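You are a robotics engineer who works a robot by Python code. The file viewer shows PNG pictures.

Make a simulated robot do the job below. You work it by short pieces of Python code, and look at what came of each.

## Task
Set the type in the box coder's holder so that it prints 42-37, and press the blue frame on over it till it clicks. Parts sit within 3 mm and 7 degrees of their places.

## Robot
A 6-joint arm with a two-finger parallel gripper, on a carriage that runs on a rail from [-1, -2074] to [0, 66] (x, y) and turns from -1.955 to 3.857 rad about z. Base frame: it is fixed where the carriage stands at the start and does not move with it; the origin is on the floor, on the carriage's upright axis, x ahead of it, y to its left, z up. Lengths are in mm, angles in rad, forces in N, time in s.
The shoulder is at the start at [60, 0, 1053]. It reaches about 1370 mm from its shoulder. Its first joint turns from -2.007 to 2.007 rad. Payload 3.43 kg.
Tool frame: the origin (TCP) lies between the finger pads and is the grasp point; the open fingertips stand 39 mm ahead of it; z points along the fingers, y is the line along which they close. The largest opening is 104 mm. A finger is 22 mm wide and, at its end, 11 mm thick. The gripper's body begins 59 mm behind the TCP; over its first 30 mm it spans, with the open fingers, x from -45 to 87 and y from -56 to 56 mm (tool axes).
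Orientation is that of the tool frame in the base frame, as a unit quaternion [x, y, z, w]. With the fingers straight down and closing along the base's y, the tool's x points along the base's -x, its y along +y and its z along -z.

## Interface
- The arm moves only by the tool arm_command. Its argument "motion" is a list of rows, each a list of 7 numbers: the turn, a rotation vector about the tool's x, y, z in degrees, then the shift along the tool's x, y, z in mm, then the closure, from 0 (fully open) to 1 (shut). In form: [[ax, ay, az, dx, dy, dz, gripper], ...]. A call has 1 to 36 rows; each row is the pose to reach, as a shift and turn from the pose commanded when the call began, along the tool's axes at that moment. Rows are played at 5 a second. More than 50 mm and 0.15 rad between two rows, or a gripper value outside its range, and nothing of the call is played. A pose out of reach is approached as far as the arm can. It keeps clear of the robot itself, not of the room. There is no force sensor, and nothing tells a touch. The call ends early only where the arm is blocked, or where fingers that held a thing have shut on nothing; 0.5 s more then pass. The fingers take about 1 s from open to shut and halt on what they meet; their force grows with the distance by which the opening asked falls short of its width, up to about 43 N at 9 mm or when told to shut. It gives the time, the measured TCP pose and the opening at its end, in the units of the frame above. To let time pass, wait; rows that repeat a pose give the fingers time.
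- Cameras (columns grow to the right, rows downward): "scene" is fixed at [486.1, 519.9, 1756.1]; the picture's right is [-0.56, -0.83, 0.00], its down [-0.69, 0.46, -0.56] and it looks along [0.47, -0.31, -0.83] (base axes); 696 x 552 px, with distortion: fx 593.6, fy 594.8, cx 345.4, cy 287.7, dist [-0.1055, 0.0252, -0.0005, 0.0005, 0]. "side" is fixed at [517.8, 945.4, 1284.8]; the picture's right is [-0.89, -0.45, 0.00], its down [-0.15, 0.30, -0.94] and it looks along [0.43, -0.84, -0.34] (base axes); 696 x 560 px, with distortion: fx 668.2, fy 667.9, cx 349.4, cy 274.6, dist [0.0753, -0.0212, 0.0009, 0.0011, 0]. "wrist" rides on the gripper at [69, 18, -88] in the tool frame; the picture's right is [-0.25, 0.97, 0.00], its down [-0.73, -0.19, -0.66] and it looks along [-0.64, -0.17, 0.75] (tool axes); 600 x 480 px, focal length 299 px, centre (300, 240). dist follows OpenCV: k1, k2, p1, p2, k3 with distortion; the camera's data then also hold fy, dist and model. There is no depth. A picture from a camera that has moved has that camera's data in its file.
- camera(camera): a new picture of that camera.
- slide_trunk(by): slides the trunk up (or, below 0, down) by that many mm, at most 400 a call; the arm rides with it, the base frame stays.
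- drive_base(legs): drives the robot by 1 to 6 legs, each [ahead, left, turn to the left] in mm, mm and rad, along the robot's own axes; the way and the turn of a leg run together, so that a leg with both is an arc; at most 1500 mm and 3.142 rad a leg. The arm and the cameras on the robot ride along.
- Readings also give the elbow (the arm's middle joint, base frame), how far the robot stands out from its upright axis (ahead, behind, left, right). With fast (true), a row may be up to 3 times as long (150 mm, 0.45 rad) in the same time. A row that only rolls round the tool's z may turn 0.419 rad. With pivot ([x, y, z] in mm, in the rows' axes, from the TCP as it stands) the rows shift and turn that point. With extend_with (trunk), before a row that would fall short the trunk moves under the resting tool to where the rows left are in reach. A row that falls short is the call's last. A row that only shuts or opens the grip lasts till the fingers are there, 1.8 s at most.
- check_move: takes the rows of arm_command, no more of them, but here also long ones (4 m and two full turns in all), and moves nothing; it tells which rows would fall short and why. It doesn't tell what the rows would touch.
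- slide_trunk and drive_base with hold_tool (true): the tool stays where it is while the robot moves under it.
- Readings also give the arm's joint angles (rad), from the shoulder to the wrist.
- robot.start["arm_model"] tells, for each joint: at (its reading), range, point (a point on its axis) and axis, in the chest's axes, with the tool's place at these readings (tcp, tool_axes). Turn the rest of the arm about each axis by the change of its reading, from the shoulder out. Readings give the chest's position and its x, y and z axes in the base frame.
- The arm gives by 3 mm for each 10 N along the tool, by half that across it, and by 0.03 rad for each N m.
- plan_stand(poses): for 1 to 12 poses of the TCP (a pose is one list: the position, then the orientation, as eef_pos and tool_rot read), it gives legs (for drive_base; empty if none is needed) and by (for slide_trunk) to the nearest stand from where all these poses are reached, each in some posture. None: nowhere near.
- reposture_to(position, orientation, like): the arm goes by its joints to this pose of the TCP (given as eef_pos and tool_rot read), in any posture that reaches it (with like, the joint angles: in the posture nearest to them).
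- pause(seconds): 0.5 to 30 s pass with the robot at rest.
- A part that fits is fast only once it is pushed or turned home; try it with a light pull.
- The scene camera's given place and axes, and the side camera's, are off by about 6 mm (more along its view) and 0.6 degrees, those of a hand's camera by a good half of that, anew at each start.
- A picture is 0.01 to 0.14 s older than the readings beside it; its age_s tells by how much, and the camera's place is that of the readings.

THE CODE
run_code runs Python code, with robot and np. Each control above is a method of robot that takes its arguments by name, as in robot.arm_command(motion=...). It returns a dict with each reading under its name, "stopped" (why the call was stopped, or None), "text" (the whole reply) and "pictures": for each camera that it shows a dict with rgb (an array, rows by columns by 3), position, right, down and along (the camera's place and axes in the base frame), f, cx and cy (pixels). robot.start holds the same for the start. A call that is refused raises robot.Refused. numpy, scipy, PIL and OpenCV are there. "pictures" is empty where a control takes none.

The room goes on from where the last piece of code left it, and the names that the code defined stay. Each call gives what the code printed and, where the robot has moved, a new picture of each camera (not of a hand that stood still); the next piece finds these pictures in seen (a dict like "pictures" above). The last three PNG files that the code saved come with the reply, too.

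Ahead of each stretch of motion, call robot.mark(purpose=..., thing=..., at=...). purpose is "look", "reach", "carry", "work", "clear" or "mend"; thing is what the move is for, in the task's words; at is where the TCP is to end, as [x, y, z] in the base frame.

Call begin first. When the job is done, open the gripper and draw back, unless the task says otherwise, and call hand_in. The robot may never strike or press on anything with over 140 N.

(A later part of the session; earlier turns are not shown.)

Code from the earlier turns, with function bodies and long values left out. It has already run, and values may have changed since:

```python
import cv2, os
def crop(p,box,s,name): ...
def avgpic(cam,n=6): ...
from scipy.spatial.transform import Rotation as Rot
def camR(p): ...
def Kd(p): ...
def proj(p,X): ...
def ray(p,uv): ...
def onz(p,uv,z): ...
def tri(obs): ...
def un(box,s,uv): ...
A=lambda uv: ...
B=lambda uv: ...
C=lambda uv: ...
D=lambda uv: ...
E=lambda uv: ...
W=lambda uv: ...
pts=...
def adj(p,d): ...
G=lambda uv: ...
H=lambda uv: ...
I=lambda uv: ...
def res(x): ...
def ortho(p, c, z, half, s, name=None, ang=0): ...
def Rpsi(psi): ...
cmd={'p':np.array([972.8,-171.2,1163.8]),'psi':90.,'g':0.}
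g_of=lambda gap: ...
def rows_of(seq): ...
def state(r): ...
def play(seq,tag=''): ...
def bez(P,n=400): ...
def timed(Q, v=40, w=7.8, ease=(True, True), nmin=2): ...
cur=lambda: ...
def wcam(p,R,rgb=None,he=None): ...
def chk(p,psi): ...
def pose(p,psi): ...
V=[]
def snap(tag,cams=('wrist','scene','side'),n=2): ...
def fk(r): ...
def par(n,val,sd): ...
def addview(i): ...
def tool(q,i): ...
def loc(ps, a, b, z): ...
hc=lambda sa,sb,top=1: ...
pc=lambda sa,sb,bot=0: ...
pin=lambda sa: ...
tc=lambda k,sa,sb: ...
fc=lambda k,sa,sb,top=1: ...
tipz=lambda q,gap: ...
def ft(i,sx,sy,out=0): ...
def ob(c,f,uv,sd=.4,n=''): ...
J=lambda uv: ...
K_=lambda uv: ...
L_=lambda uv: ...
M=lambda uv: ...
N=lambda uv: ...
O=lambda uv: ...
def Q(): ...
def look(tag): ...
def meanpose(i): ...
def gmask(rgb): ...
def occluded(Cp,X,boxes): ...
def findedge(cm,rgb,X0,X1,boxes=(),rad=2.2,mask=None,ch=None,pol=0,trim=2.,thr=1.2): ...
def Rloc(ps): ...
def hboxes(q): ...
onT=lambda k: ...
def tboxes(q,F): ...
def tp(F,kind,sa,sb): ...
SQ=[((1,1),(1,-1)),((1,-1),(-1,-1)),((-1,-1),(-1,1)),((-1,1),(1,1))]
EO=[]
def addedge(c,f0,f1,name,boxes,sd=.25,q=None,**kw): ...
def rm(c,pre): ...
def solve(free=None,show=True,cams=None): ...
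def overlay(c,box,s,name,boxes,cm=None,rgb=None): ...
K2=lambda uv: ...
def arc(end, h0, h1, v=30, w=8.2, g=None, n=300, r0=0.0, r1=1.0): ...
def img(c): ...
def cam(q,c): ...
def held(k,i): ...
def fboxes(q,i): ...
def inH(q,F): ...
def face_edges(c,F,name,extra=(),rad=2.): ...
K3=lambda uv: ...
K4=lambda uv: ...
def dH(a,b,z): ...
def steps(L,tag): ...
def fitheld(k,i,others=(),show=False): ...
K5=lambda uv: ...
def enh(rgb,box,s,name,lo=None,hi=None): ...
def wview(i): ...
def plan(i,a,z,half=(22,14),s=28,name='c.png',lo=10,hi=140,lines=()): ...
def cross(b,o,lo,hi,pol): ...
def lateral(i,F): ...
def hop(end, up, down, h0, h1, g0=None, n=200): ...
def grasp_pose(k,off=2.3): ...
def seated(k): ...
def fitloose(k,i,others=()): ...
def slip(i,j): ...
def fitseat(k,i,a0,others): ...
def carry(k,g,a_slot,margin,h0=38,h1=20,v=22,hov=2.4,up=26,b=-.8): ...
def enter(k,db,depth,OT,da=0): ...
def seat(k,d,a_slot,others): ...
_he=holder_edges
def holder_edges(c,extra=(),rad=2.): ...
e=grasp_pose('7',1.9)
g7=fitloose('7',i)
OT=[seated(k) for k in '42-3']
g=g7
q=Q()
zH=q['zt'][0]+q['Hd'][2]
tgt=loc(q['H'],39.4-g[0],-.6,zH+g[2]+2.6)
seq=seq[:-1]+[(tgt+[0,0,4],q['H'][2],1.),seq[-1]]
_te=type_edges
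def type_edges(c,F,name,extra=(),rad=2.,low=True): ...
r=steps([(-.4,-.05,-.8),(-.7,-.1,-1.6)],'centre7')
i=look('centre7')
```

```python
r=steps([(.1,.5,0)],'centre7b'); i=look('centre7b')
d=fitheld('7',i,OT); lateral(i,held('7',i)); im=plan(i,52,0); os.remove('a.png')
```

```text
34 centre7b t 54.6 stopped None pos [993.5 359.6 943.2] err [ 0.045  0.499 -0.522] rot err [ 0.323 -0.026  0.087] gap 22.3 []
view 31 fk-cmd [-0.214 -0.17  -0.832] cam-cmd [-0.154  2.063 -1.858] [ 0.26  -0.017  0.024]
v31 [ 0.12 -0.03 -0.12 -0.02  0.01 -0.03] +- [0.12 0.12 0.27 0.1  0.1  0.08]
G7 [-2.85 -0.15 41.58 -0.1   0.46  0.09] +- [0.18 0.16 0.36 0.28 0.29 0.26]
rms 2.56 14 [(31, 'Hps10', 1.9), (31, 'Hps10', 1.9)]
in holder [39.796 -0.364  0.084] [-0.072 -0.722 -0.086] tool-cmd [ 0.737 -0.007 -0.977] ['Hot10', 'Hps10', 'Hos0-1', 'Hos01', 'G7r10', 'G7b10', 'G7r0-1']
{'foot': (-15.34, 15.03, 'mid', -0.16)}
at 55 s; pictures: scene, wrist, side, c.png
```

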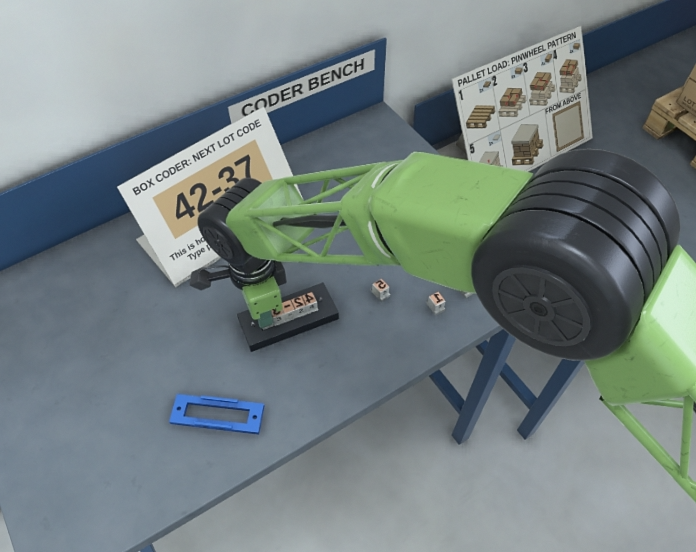

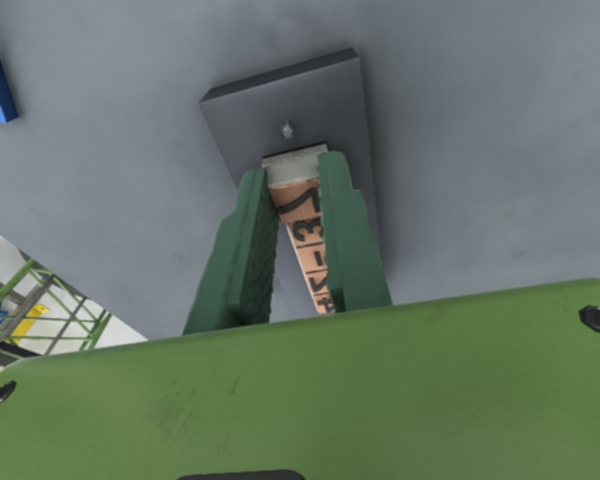

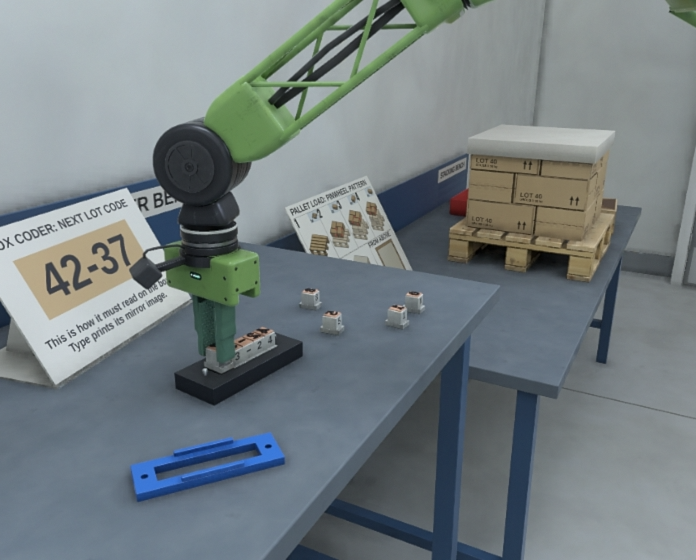

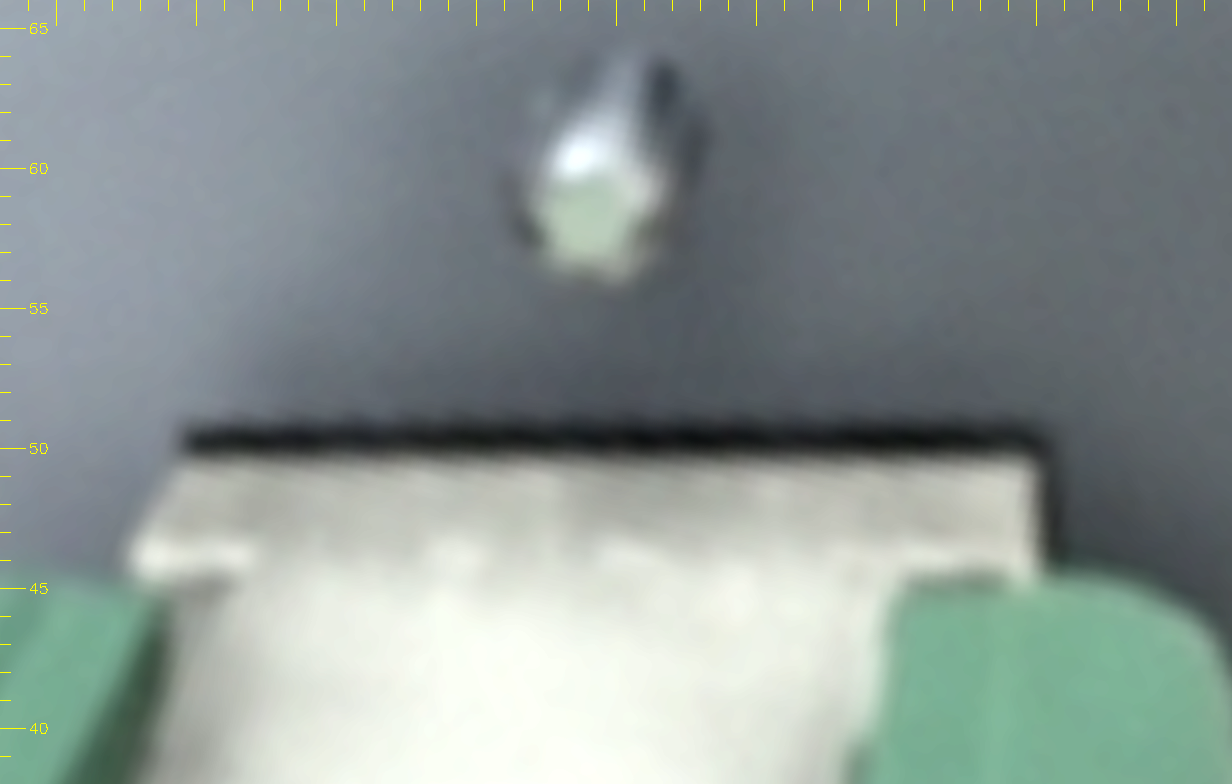

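```python
rm(31,'Hps10')
def holder_edges(c,extra=(),rad=2.):
    _he(c,extra,rad); EO[:]=[o for o in EO if not(o[0]==c and (o[4] in('Hob10',) or o[4].startswith('Hp')))]
r=steps([(0,0,-1.2),(0,0,-2.5),(-.1,0,-4.)],'enter7'); i=look('enter7'); s=slip(i-1,i); d=fitheld('7',i,OT)[0]
if abs(s[1])<.5 and d[2]<-2:
    da=39.-d[0]; dz=-7.2-d[2]
    r=steps([(da/2,0,dz*.55),(da,0,dz)],'seat7'); i=look('seat7'); s=slip(i-1,i); d=fitheld('7',i,OT)[0]
    if abs(s[1])<1.5 and d[2]<-6:
        robot.mark(purpose='clear',thing='type 7',at=[*map(float,cmd['p']+dH(0,0,24))])
        r=steps([(0,0,0,0,g_of(33))],'open7'); i=look('open7'); fitseat('7',i,39,'42-3')
crop(V[i]['side'],(170,300,300,400),8,'c.png')
```

```text
35 enter7 t 55.7 stopped None pos [993.4 359.1 940.7] err [-0.039  0.098  0.978] rot err [-0.074  0.087  0.012] gap 22.3 []
view 32 fk-cmd [-0.284  0.091  0.472] cam-cmd [-0.35   0.172 -0.625] [-0.108  0.022  0.065]
slip px [-0.35  0.35] 1.0013313
v32 [-0.01  0.08 -0.24 -0.05  0.01  0.02] +- [0.13 0.1  0.29 0.1  0.1  0.07]
G7 [-3.04 -0.09 41.58 -0.1   0.2   0.04] +- [0.18 0.16 0.36 0.28 0.3  0.25]
rms 0.89 12 []
in holder [38.61  -0.487 -2.666] [ 0.029 -0.058 -0.033] tool-cmd [ 0.135 -0.159  0.25 ] ['Hot10', 'Hos0-1', 'Hos01', 'G7r10', 'G7b10', 'G7r0-1']
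36 seat7 t 56.4 stopped None pos [993.4 359.2 935.8] err [-0.101 -0.187  0.612] rot err [-0.236  0.1    0.012] gap 22.3 []
view 33 fk-cmd [ 0.226 -0.832  1.514] cam-cmd [0.285 1.009 0.106] [-0.239  0.12   0.02 ]
slip px [-0.35  0.25] 1.0002682
v33 [-0.24  0.69 -0.71 -0.02  0.01  0.05] +- [0.14 0.1  0.31 0.1  0.1  0.07]
G7 [-3.06 -0.07 41.57 -0.09  0.2   0.15] +- [0.39 0.16 0.37 0.28 0.69 0.29]
rms 0.95 10 []
in holder [39.412 -0.427 -7.194] [-0.083  0.039 -0.022] tool-cmd [ 0.634 -0.114  0.243] ['Hot10', 'Hos0-1', 'Hos01', 'G7r10', 'G7r0-1']
37 open7 t 57.2 stopped None pos [993.3 359.4 935.8] err [-0.201  0.013  0.612] rot err [-0.162  0.013  0.012] gap 32.9 []
view 34 fk-cmd [-0.369 -0.848  0.832] cam-cmd [0.179 1.188 0.09 ] [-0.248  0.07   0.033]
v34 [-0.17  0.65 -0.63 -0.02 -0.02 -0.02] +- [0.1  0.09 0.23 0.1  0.1  0.07]
S7 [39.33 -0.59  0.06] +- [0.14 0.1  0.41]
rms 0.62 16 []
tool-cmd [ 0.69  -0.314  0.092]
at 57 s; pictures: scene, wrist, side, a.png, c.png
```

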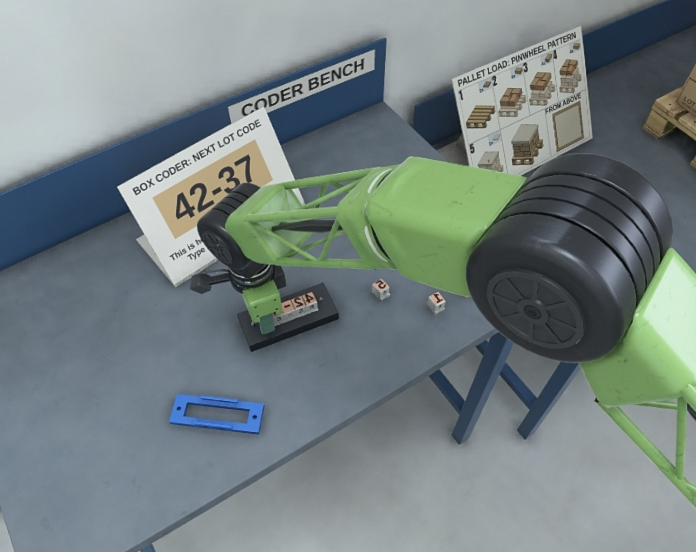

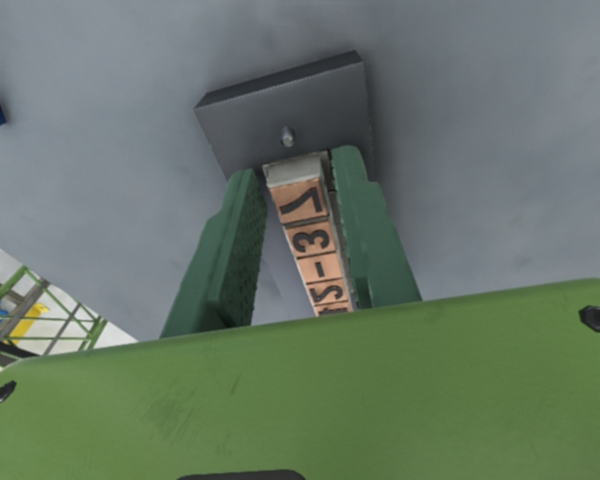

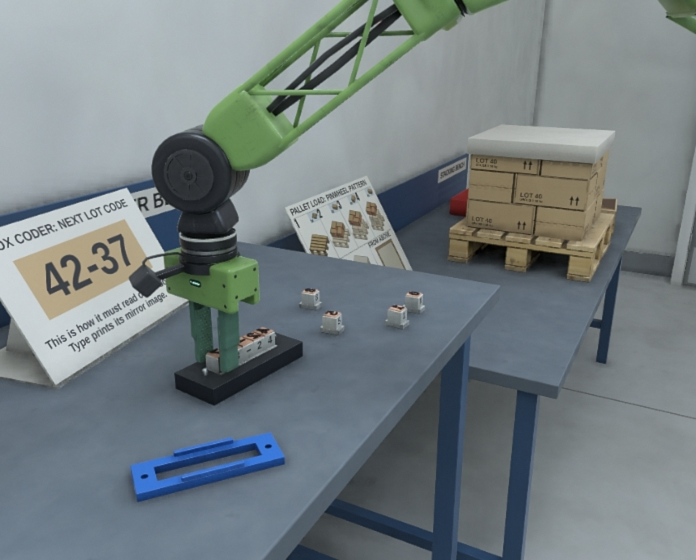

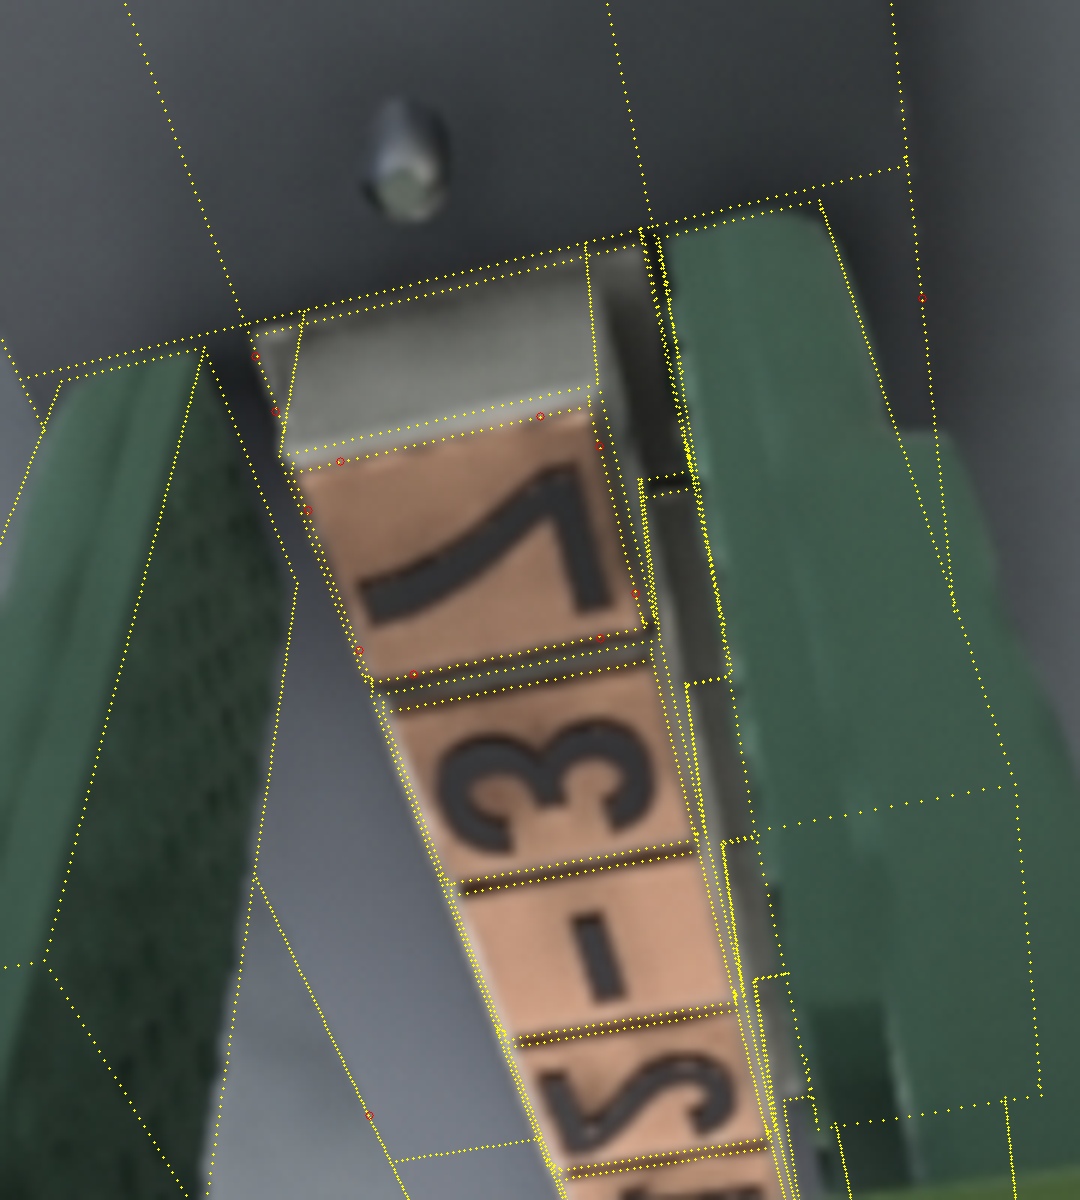

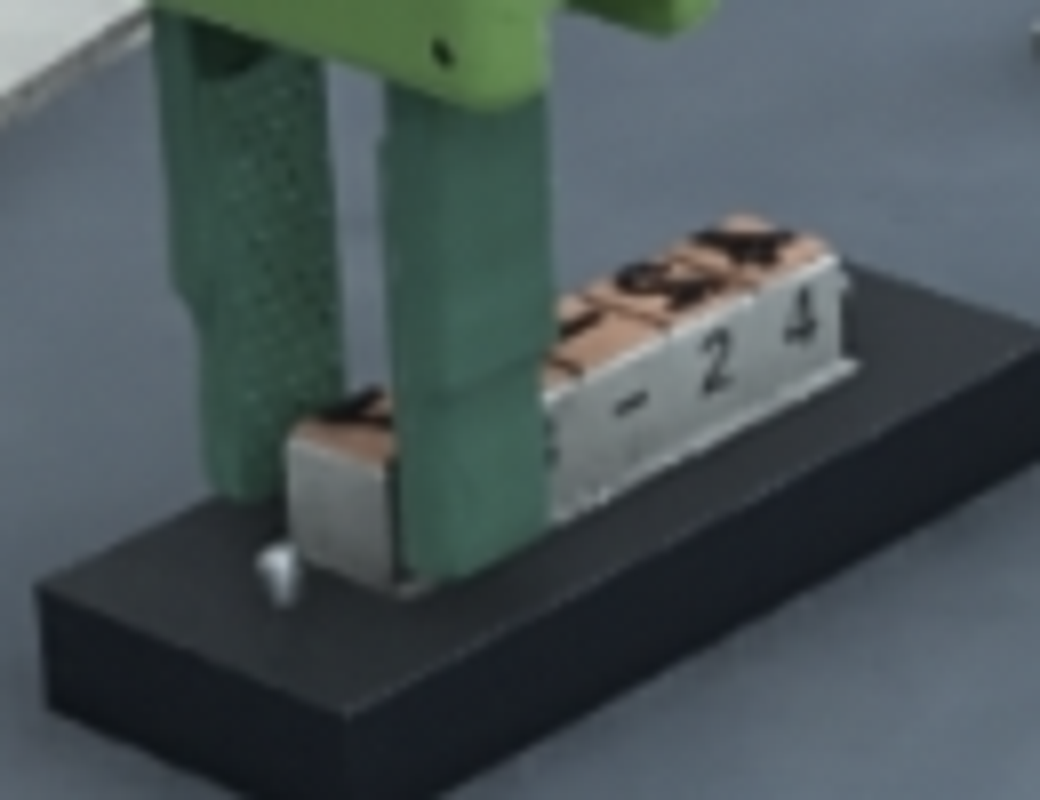

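```python
par('F',[897,499,-40],10); par('Fd',[142,47,8,102,24,61,60,4,12],5) # L,W,t,window l,w,hole offset,rib length,rib width,rib top
onF=lambda q:(loc(q['F'],0,0,q['zt'][0]),Rloc(q['F']))
def fp(F,kind,sa,sb,top=1):
    def f(q):
        o,R=F(q); L,W_,t,l,w,h,rl,rw,rt=q['Fd']
        return o+R@np.array({'o':(sa*L/2,sb*W_/2,t*top),'w':(sa*l/2,sb*w/2,t*top),'h':(sa*h,0,t*top),'ro':(sa*rl/2,sb*W_/2,rt if top else t),'ri':(sa*rl/2,sb*(W_/2-rw),rt if top else t)}[kind])
    return f
def frboxes(q,F):
    o,R=F(q); L,W_,t,l,w,h,rl,rw,rt=q['Fd']; B_=[]
    for s in(1,-1): B_+=[(o+R@np.array([s*(L+l)/4,0,t/2]),R,((L-l)/4,W_/2,t/2)),(o+R@np.array([0,s*(W_+w)/4,t/2]),R,(L/2,(W_-w)/4,t/2)),(o+R@np.array([0,s*(W_-rw)/2,rt/2]),R,(rl/2,rw/2,rt/2))]
    return B_
def frame_edges(c,F,name,extra=(),rad=2.):
    rm(c,name); q=Q(); B_=frboxes(q,F)+list(extra); cm=cam(q,c); o,R=F(q); cl=R.T@(cm['position']-o)
    for s0,s1 in SQ:
        n=(np.array(s0)+s1)/2
        for k,vis in (('o',n@cl[:2]>np.abs(n)@q['Fd'][:2]/2),('w',n@cl[:2]<np.abs(n)@q['Fd'][3:5]/2)):
            u=proj(cm,[fp(F,k,*s0)(q),fp(F,k,*s1)(q),fp(F,k,*s0,0)(q)]); t=u[1]-u[0]; t/=np.linalg.norm(t); d=np.array([-t[1],t[0]])@(u[2]-u[0])
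            if vis:
                if abs(d)>3: addedge(c,fp(F,k,*s0),fp(F,k,*s1),name+k+'t%d%d'%tuple(n),B_,rad=rad,ch=(0,.5,.5),pol=-np.sign(d),sd=.4)
                addedge(c,fp(F,k,*s0,0),fp(F,k,*s1,0),name+k+'b%d%d'%tuple(n),B_,rad=rad,ch=(-1,0,1),pol=-np.sign(d),sd=.35)
            else: addedge(c,fp(F,k,*s0),fp(F,k,*s1),name+k+'s%d%d'%tuple(n),B_,rad=rad,ch=(-1,0,1),sd=.3)
for k,s in dict(fA=('o',1,1),fB=('o',-1,1),fC=('o',-1,-1),fD=('o',1,-1),fh1=('h',1,0),fh2=('h',-1,0)).items():
    ob('scene',fp(onF,*s),pts[k][0],.4,k); ob('side',fp(onF,*s),pts[k][1],.4,k)
for s,uv in ((('w',1,1),(236,331)),(('w',-1,1),(948,159)),(('w',-1,-1),(993,243)),(('w',1,-1),(266,427)),(('o',1,-1,0),(123,577)),(('o',-1,-1,0),(1154,308)),(('ro',1,1),(372,218)),(('ro',-1,1),(785,121)),(('ri',1,1,0),(380,256)),(('ri',-1,1,0),(794,157)),(('ri',1,-1),(428,398)),(('ri',-1,-1),(866,283))): ob('side',fp(onF,*s),E(uv),.5,'fr')
solve(['F','Fd'],show=False)
for it in range(2):
    for c in('scene','side'): frame_edges(c,onF,'F',rad=1.5)
    solve(['F','Fd','scene','side'],show=it and ['F','Fd'],cams=['scene','side','side:4'])
q=Q(); overlay('side',(120,420,300,510),7,'a.png',frboxes(q,onF)); overlay('scene',(160,385,275,445),10,'b.png',frboxes(q,onF)); os.remove('c.png')
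print(chk([*q['F'][:2],914],q['F'][2]),tipz(q,60),tipz(q,47))
```

```text
F [896.87 498.93 -39.09] +- [0.25 0.23 0.12]
Fd [141.59  47.38   8.22 101.76  23.91  61.02  60.01   2.95  12.94] +- [0.29 0.33 0.22 0.29 0.39 0.25 0.42 0.54 0.4 ]
rms 0.79 286 [('scene', 'Fwb10', -1.1), ('scene', 'Fwb01', -0.9)]
every row is in reach 31.2495361568523 28.967998671474998
at 57 s; pictures: scene, wrist, side, a.png, b.png
```

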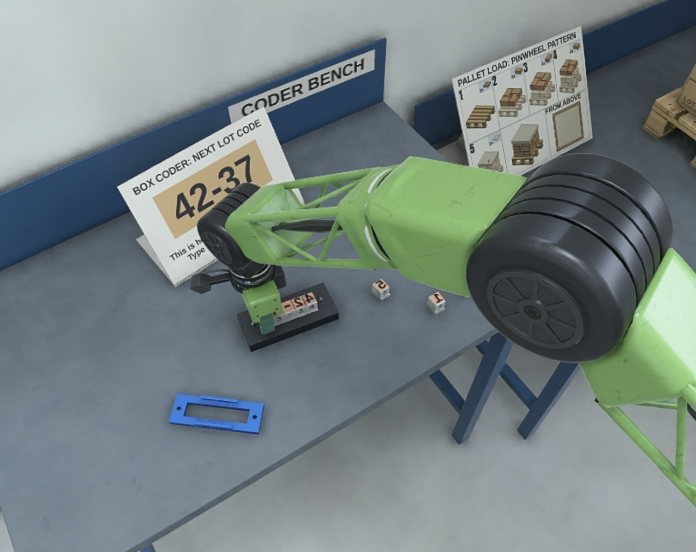

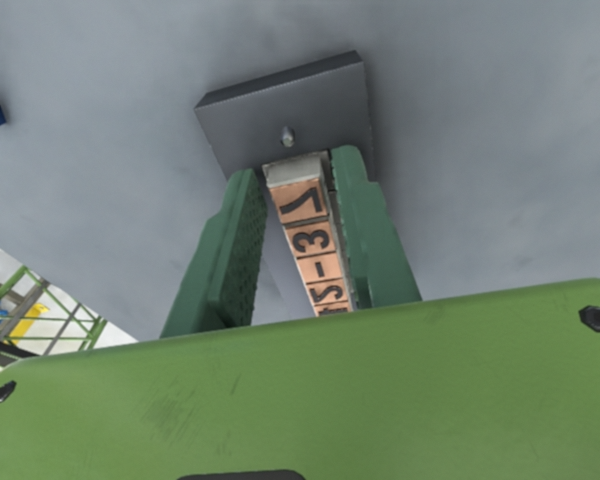

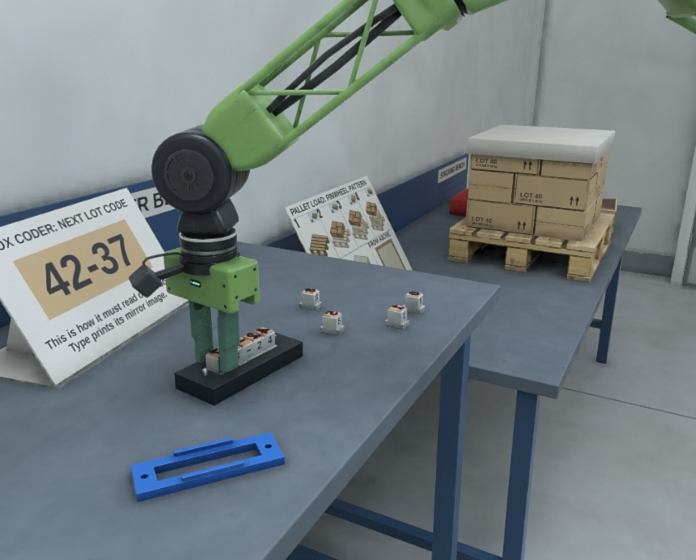

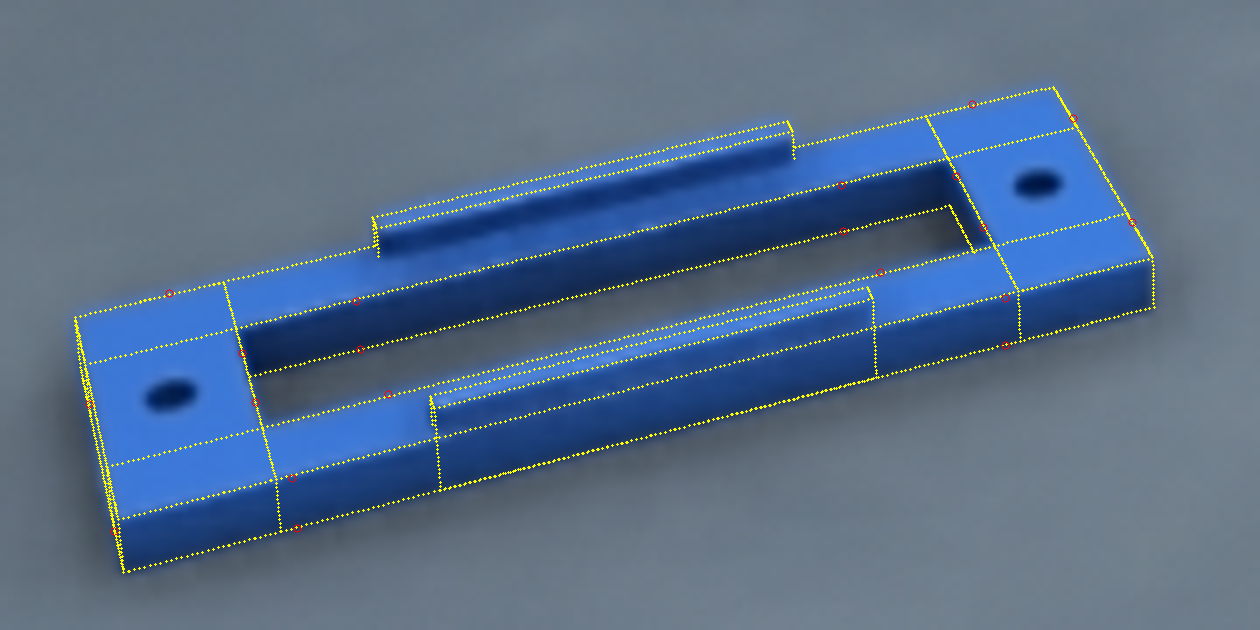

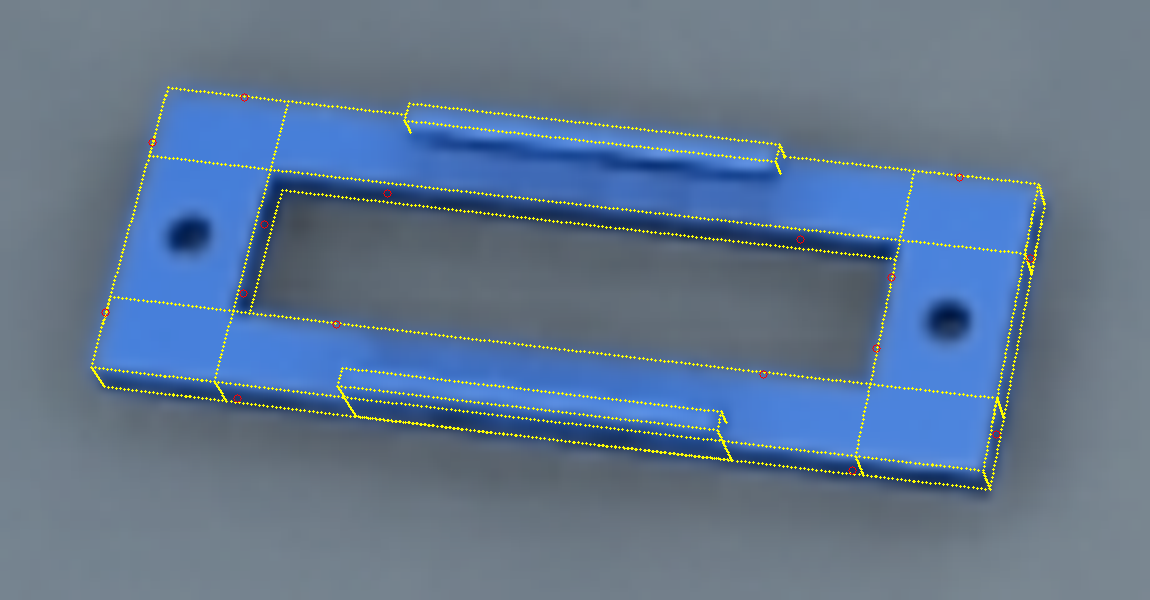

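```python
q=Q(); e=np.r_[q['F'][:2],914.3,q['F'][2],g_of(60)]; robot.mark(purpose='reach',thing='blue frame',at=[*map(float,e[:3])])
seq=timed(hop(e,22,20,28,52),v=32,w=8.3); seq=seq[:-1]+[(e[:3]+[0,0,3.5],e[3],e[4]),seq[-1]]; print([(s[0].round().tolist(),round(s[2],2)) for s in seq])
r=play(seq,'atF'); i=look('atF'); meanpose(i); iF=i
for it in range(3):
    frame_edges(i,onF,'F',fboxes(Q(),i),rad=(5,3,2)[it]); solve(['v%d'%i,'F']+(['Fd'] if it else []),show=it==2 and ['F','Fd','v%d'%i],cams=['scene','side',i])
q=Q(); p,R=tool(q,i); o,Ro=onF(q); gF=R.T@(o-p); rF=np.degrees(Rot.from_matrix(R.T@Ro@np.diag([1,1,-1.])).as_rotvec()); print(gF,rF)
overlay(i,(150,0,420,300),4,'a.png',frboxes(q,onF)+fboxes(q,i)); crop(V[i]['wrist'],(150,0,420,300),4,'b.png'); crop(V[i]['side'],(120,400,300,510),7,'c.png')
```

```text
[([994.0, 359.0, 945.0], 0.68), ([991.0, 363.0, 964.0], 0.68), ([976.0, 385.0, 974.0], 0.42), ([959.0, 409.0, 976.0], 0.42), ([943.0, 433.0, 975.0], 0.42), ([926.0, 456.0, 971.0], 0.42), ([911.0, 479.0, 963.0], 0.42), ([898.0, 497.0, 944.0], 0.42), ([897.0, 499.0, 924.0], 0.42), ([897.0, 499.0, 918.0], np.float64(0.42)), ([897.0, 499.0, 914.0], 0.42)]
38 atF t 59.9 stopped None pos [897.2 499.2 914.6] err [0.332 0.271 0.3  ] rot err [-0.202  0.158 -0.132] gap 59.4 []
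view 35 fk-cmd [-0.75  -0.45   0.276] cam-cmd [0.745 1.961 0.725] [-0.113 -0.019 -0.084]
v35 [ 0.92  0.13 -0.01 -0.06  0.04  0.04] +- [0.17 0.16 0.24 0.1  0.1  0.08]
F [896.98 498.8  -39.14] +- [0.12 0.12 0.08]
Fd [141.6   48.21   8.01 101.55  23.62  61.03  60.03   3.38  12.68] +- [0.21 0.16 0.14 0.19 0.15 0.24 0.4  0.52 0.37]
rms 0.81 296 [('scene', 'Fwb10', -1.0), ('scene', 'Fwb10', -1.2), ('scene', 'Fwb01', -0.9)]
[-1.061 -0.311 34.863] [ 0.048  0.253 -0.047]
at 60 s; pictures: scene, wrist, side, a.png, b.png, c.png
```

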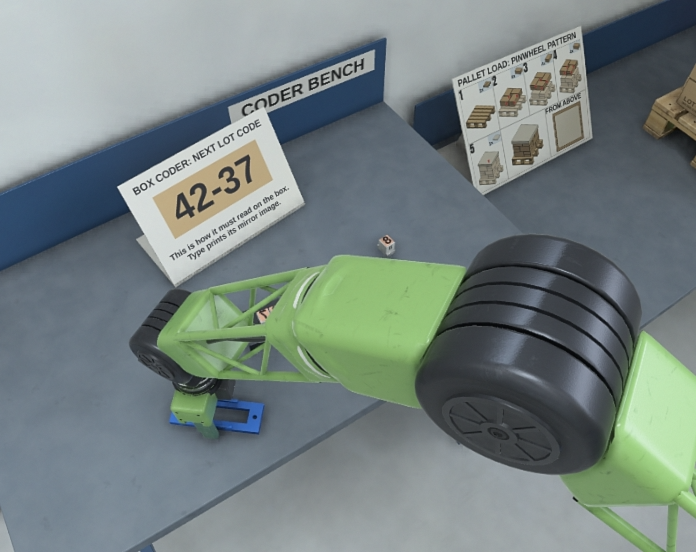

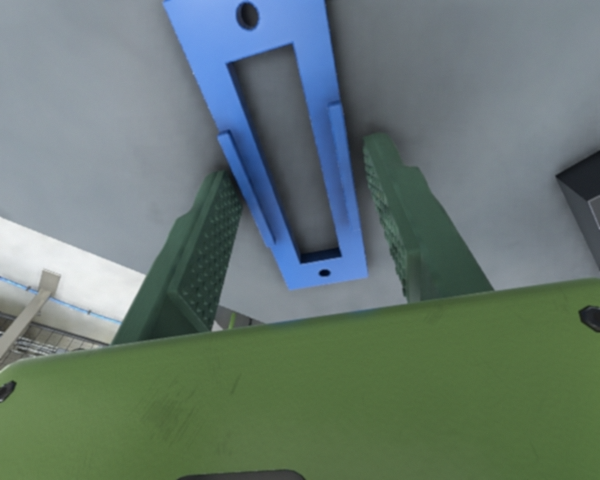

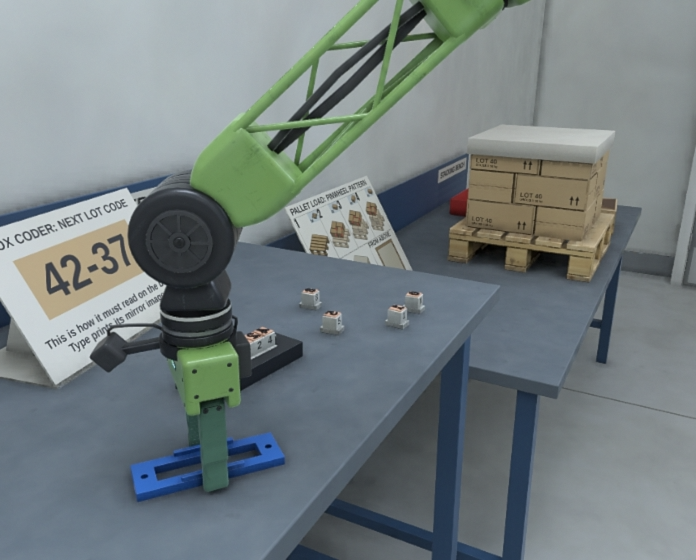

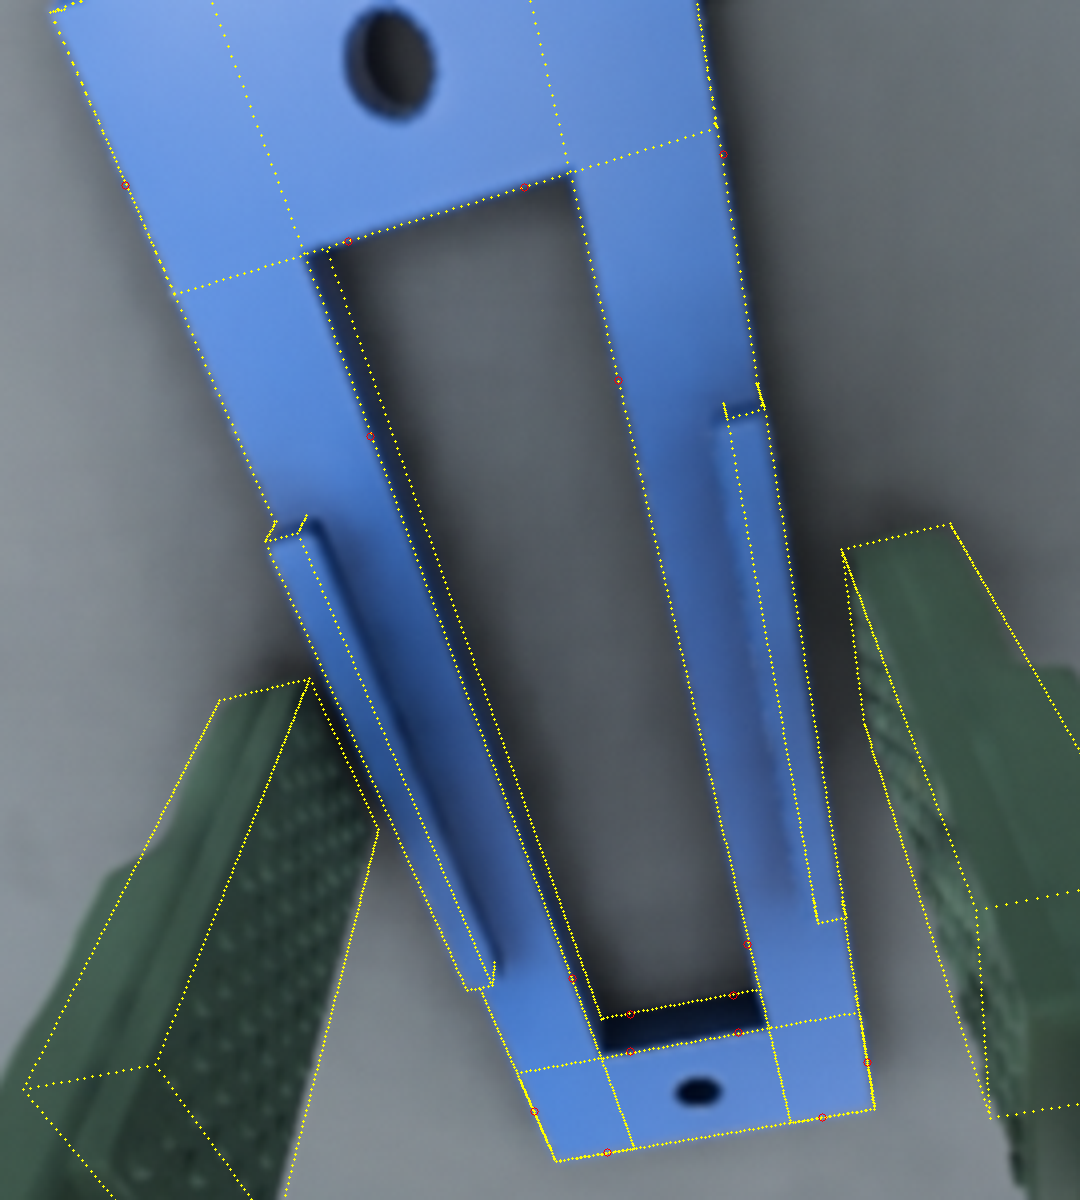

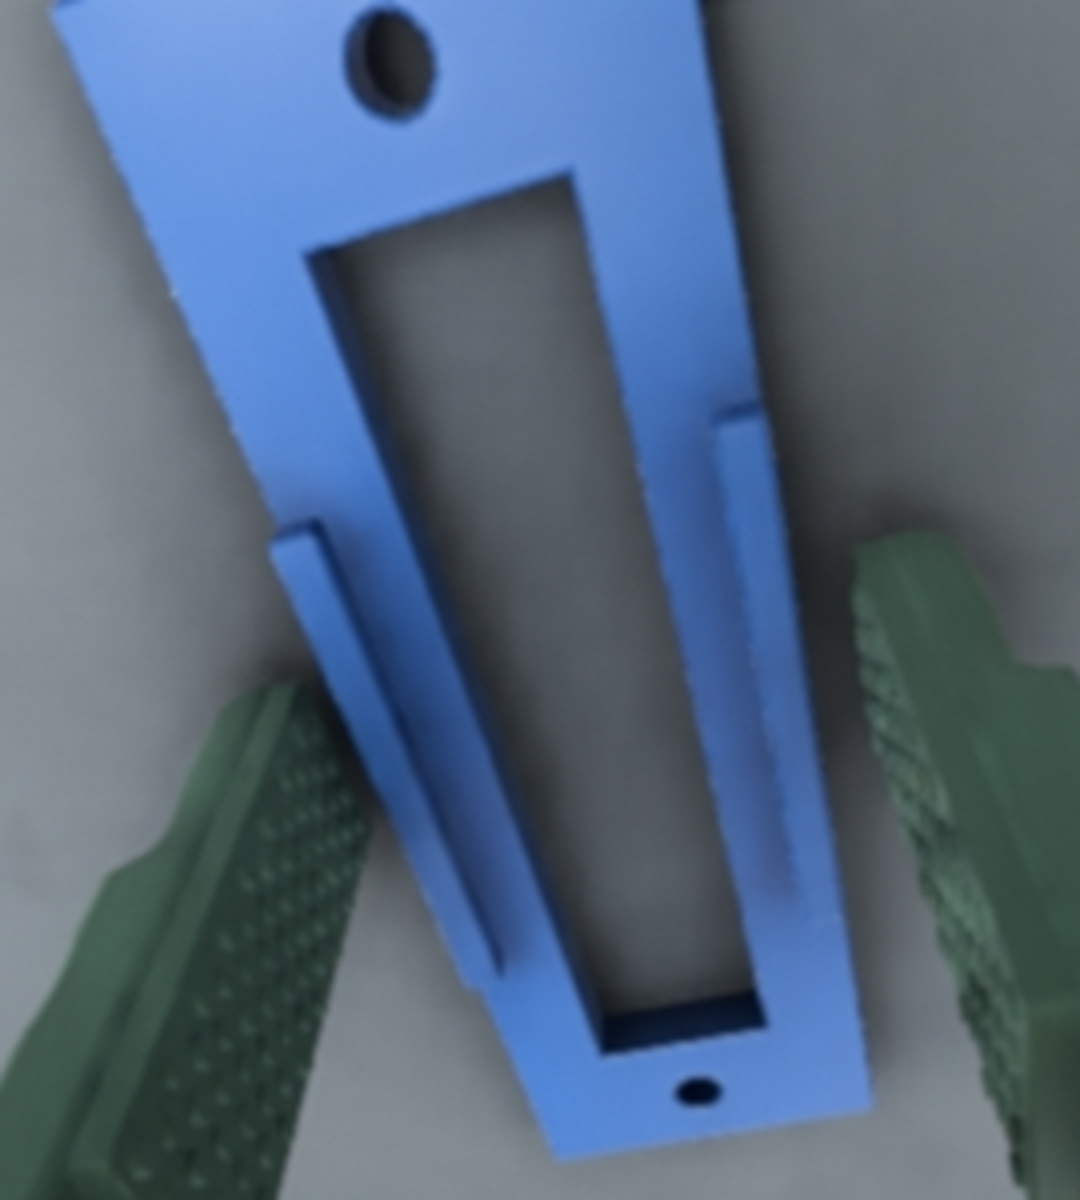

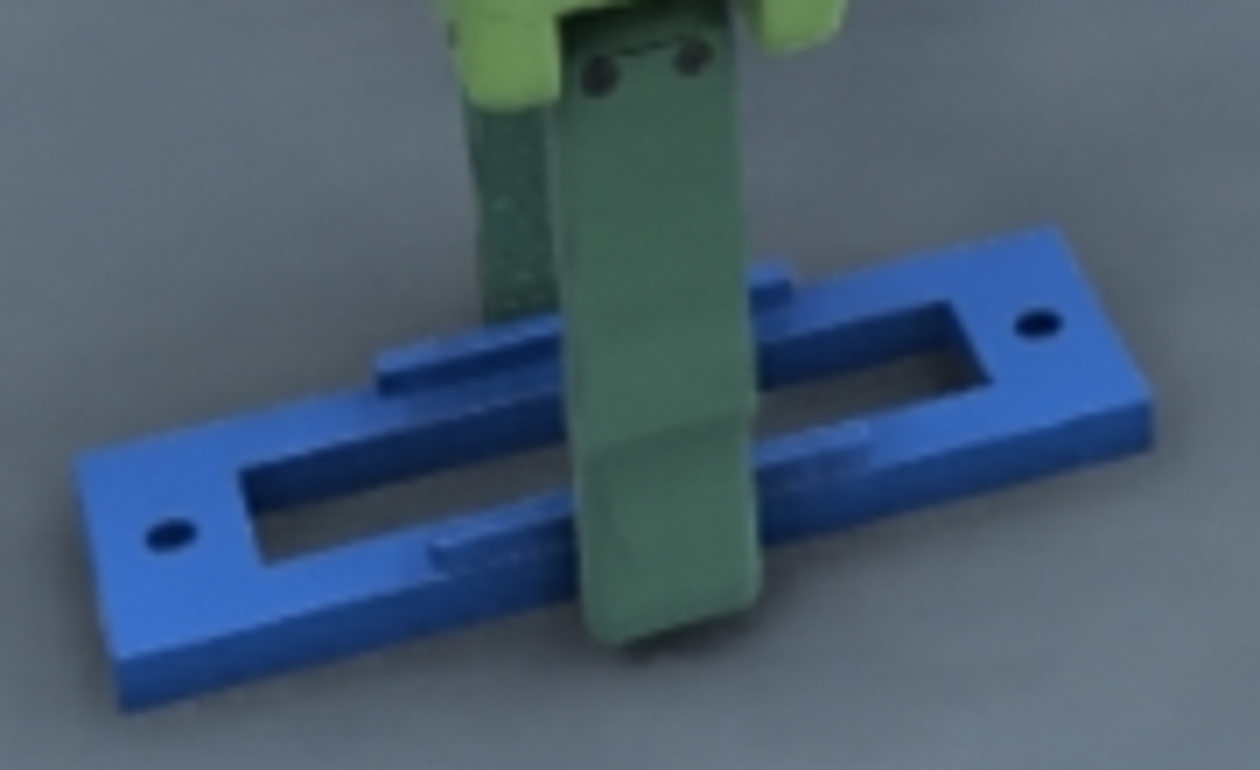

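```python
KF=lambda uv:un((150,0),4,uv)
ob(iF,fp(onF,'h',1,0),KF((391,66)),.3,'fh'); ob(iF,fp(onF,'h',-1,0),KF((698,1092)),.3,'fh')
pz=cmd['p']+[0,0,-1.3]
r=play([(pz,cmd['psi'],g_of(54)),(pz,cmd['psi'],1.)],'closeF'); assert 44<r['finger_gap']<50
q=Q(); zH=q['zt'][0]+q['Hd'][2]
robot.mark(purpose='carry',thing='blue frame',at=[*map(float,loc(q['H'],1,0,zH+33.6))])
tgt=loc(q['H'],-.7-gF[0],-.4,zH+33.6+24)
seq=timed(hop([*tgt,q['H'][2],1],34,8,60,22),v=28,w=8.3); seq=seq[:-1]+[(tgt+[0,0,3],q['H'][2],1.),seq[-1]]
print([(Rloc(q['H']).T@(s[0]-loc(q['H'],1,0,zH+33.6))).round().tolist() for s in seq])
r=play(seq,'hoverF'); i=look('hoverF'); par('GF',[gF[0],0,33.6,0,.2,0],[.5,.3,.8,.5,1,.3])
crop(V[i]['wrist'],(150,0,420,300),4,'b.png'); crop(V[i]['side'],(160,290,320,410),8,'c.png')
```

```text
39 closeF t 60.9 stopped None pos [896.6 499.9 913.7] err [-0.268  0.971  0.7  ] rot err [-0.202  0.158 -0.132] gap 48.0 []
[[164.0, -118.0, -12.0], [164.0, -118.0, 6.0], [157.0, -113.0, 30.0], [139.0, -100.0, 43.0], [118.0, -85.0, 50.0], [97.0, -70.0, 52.0], [76.0, -55.0, 53.0], [54.0, -40.0, 52.0], [33.0, -24.0, 48.0], [12.0, -9.0, 43.0], [-0.0, -1.0, 33.0], [-1.0, -0.0, 27.0], [-1.0, -0.0, 24.0]]
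40 hoverF t 63.9 stopped None pos [985.3 319.3 958.4] err [-1.42   1.004 -0.269] rot err [ 0.074 -0.087 -0.149] gap 48.0 []
view 36 fk-cmd [-1.447 -1.327 -0.694] cam-cmd [-1.387  1.162  0.24 ] [ 0.052 -0.188 -0.005]
at 64 s; pictures: scene, wrist, side, b.png, c.png
```

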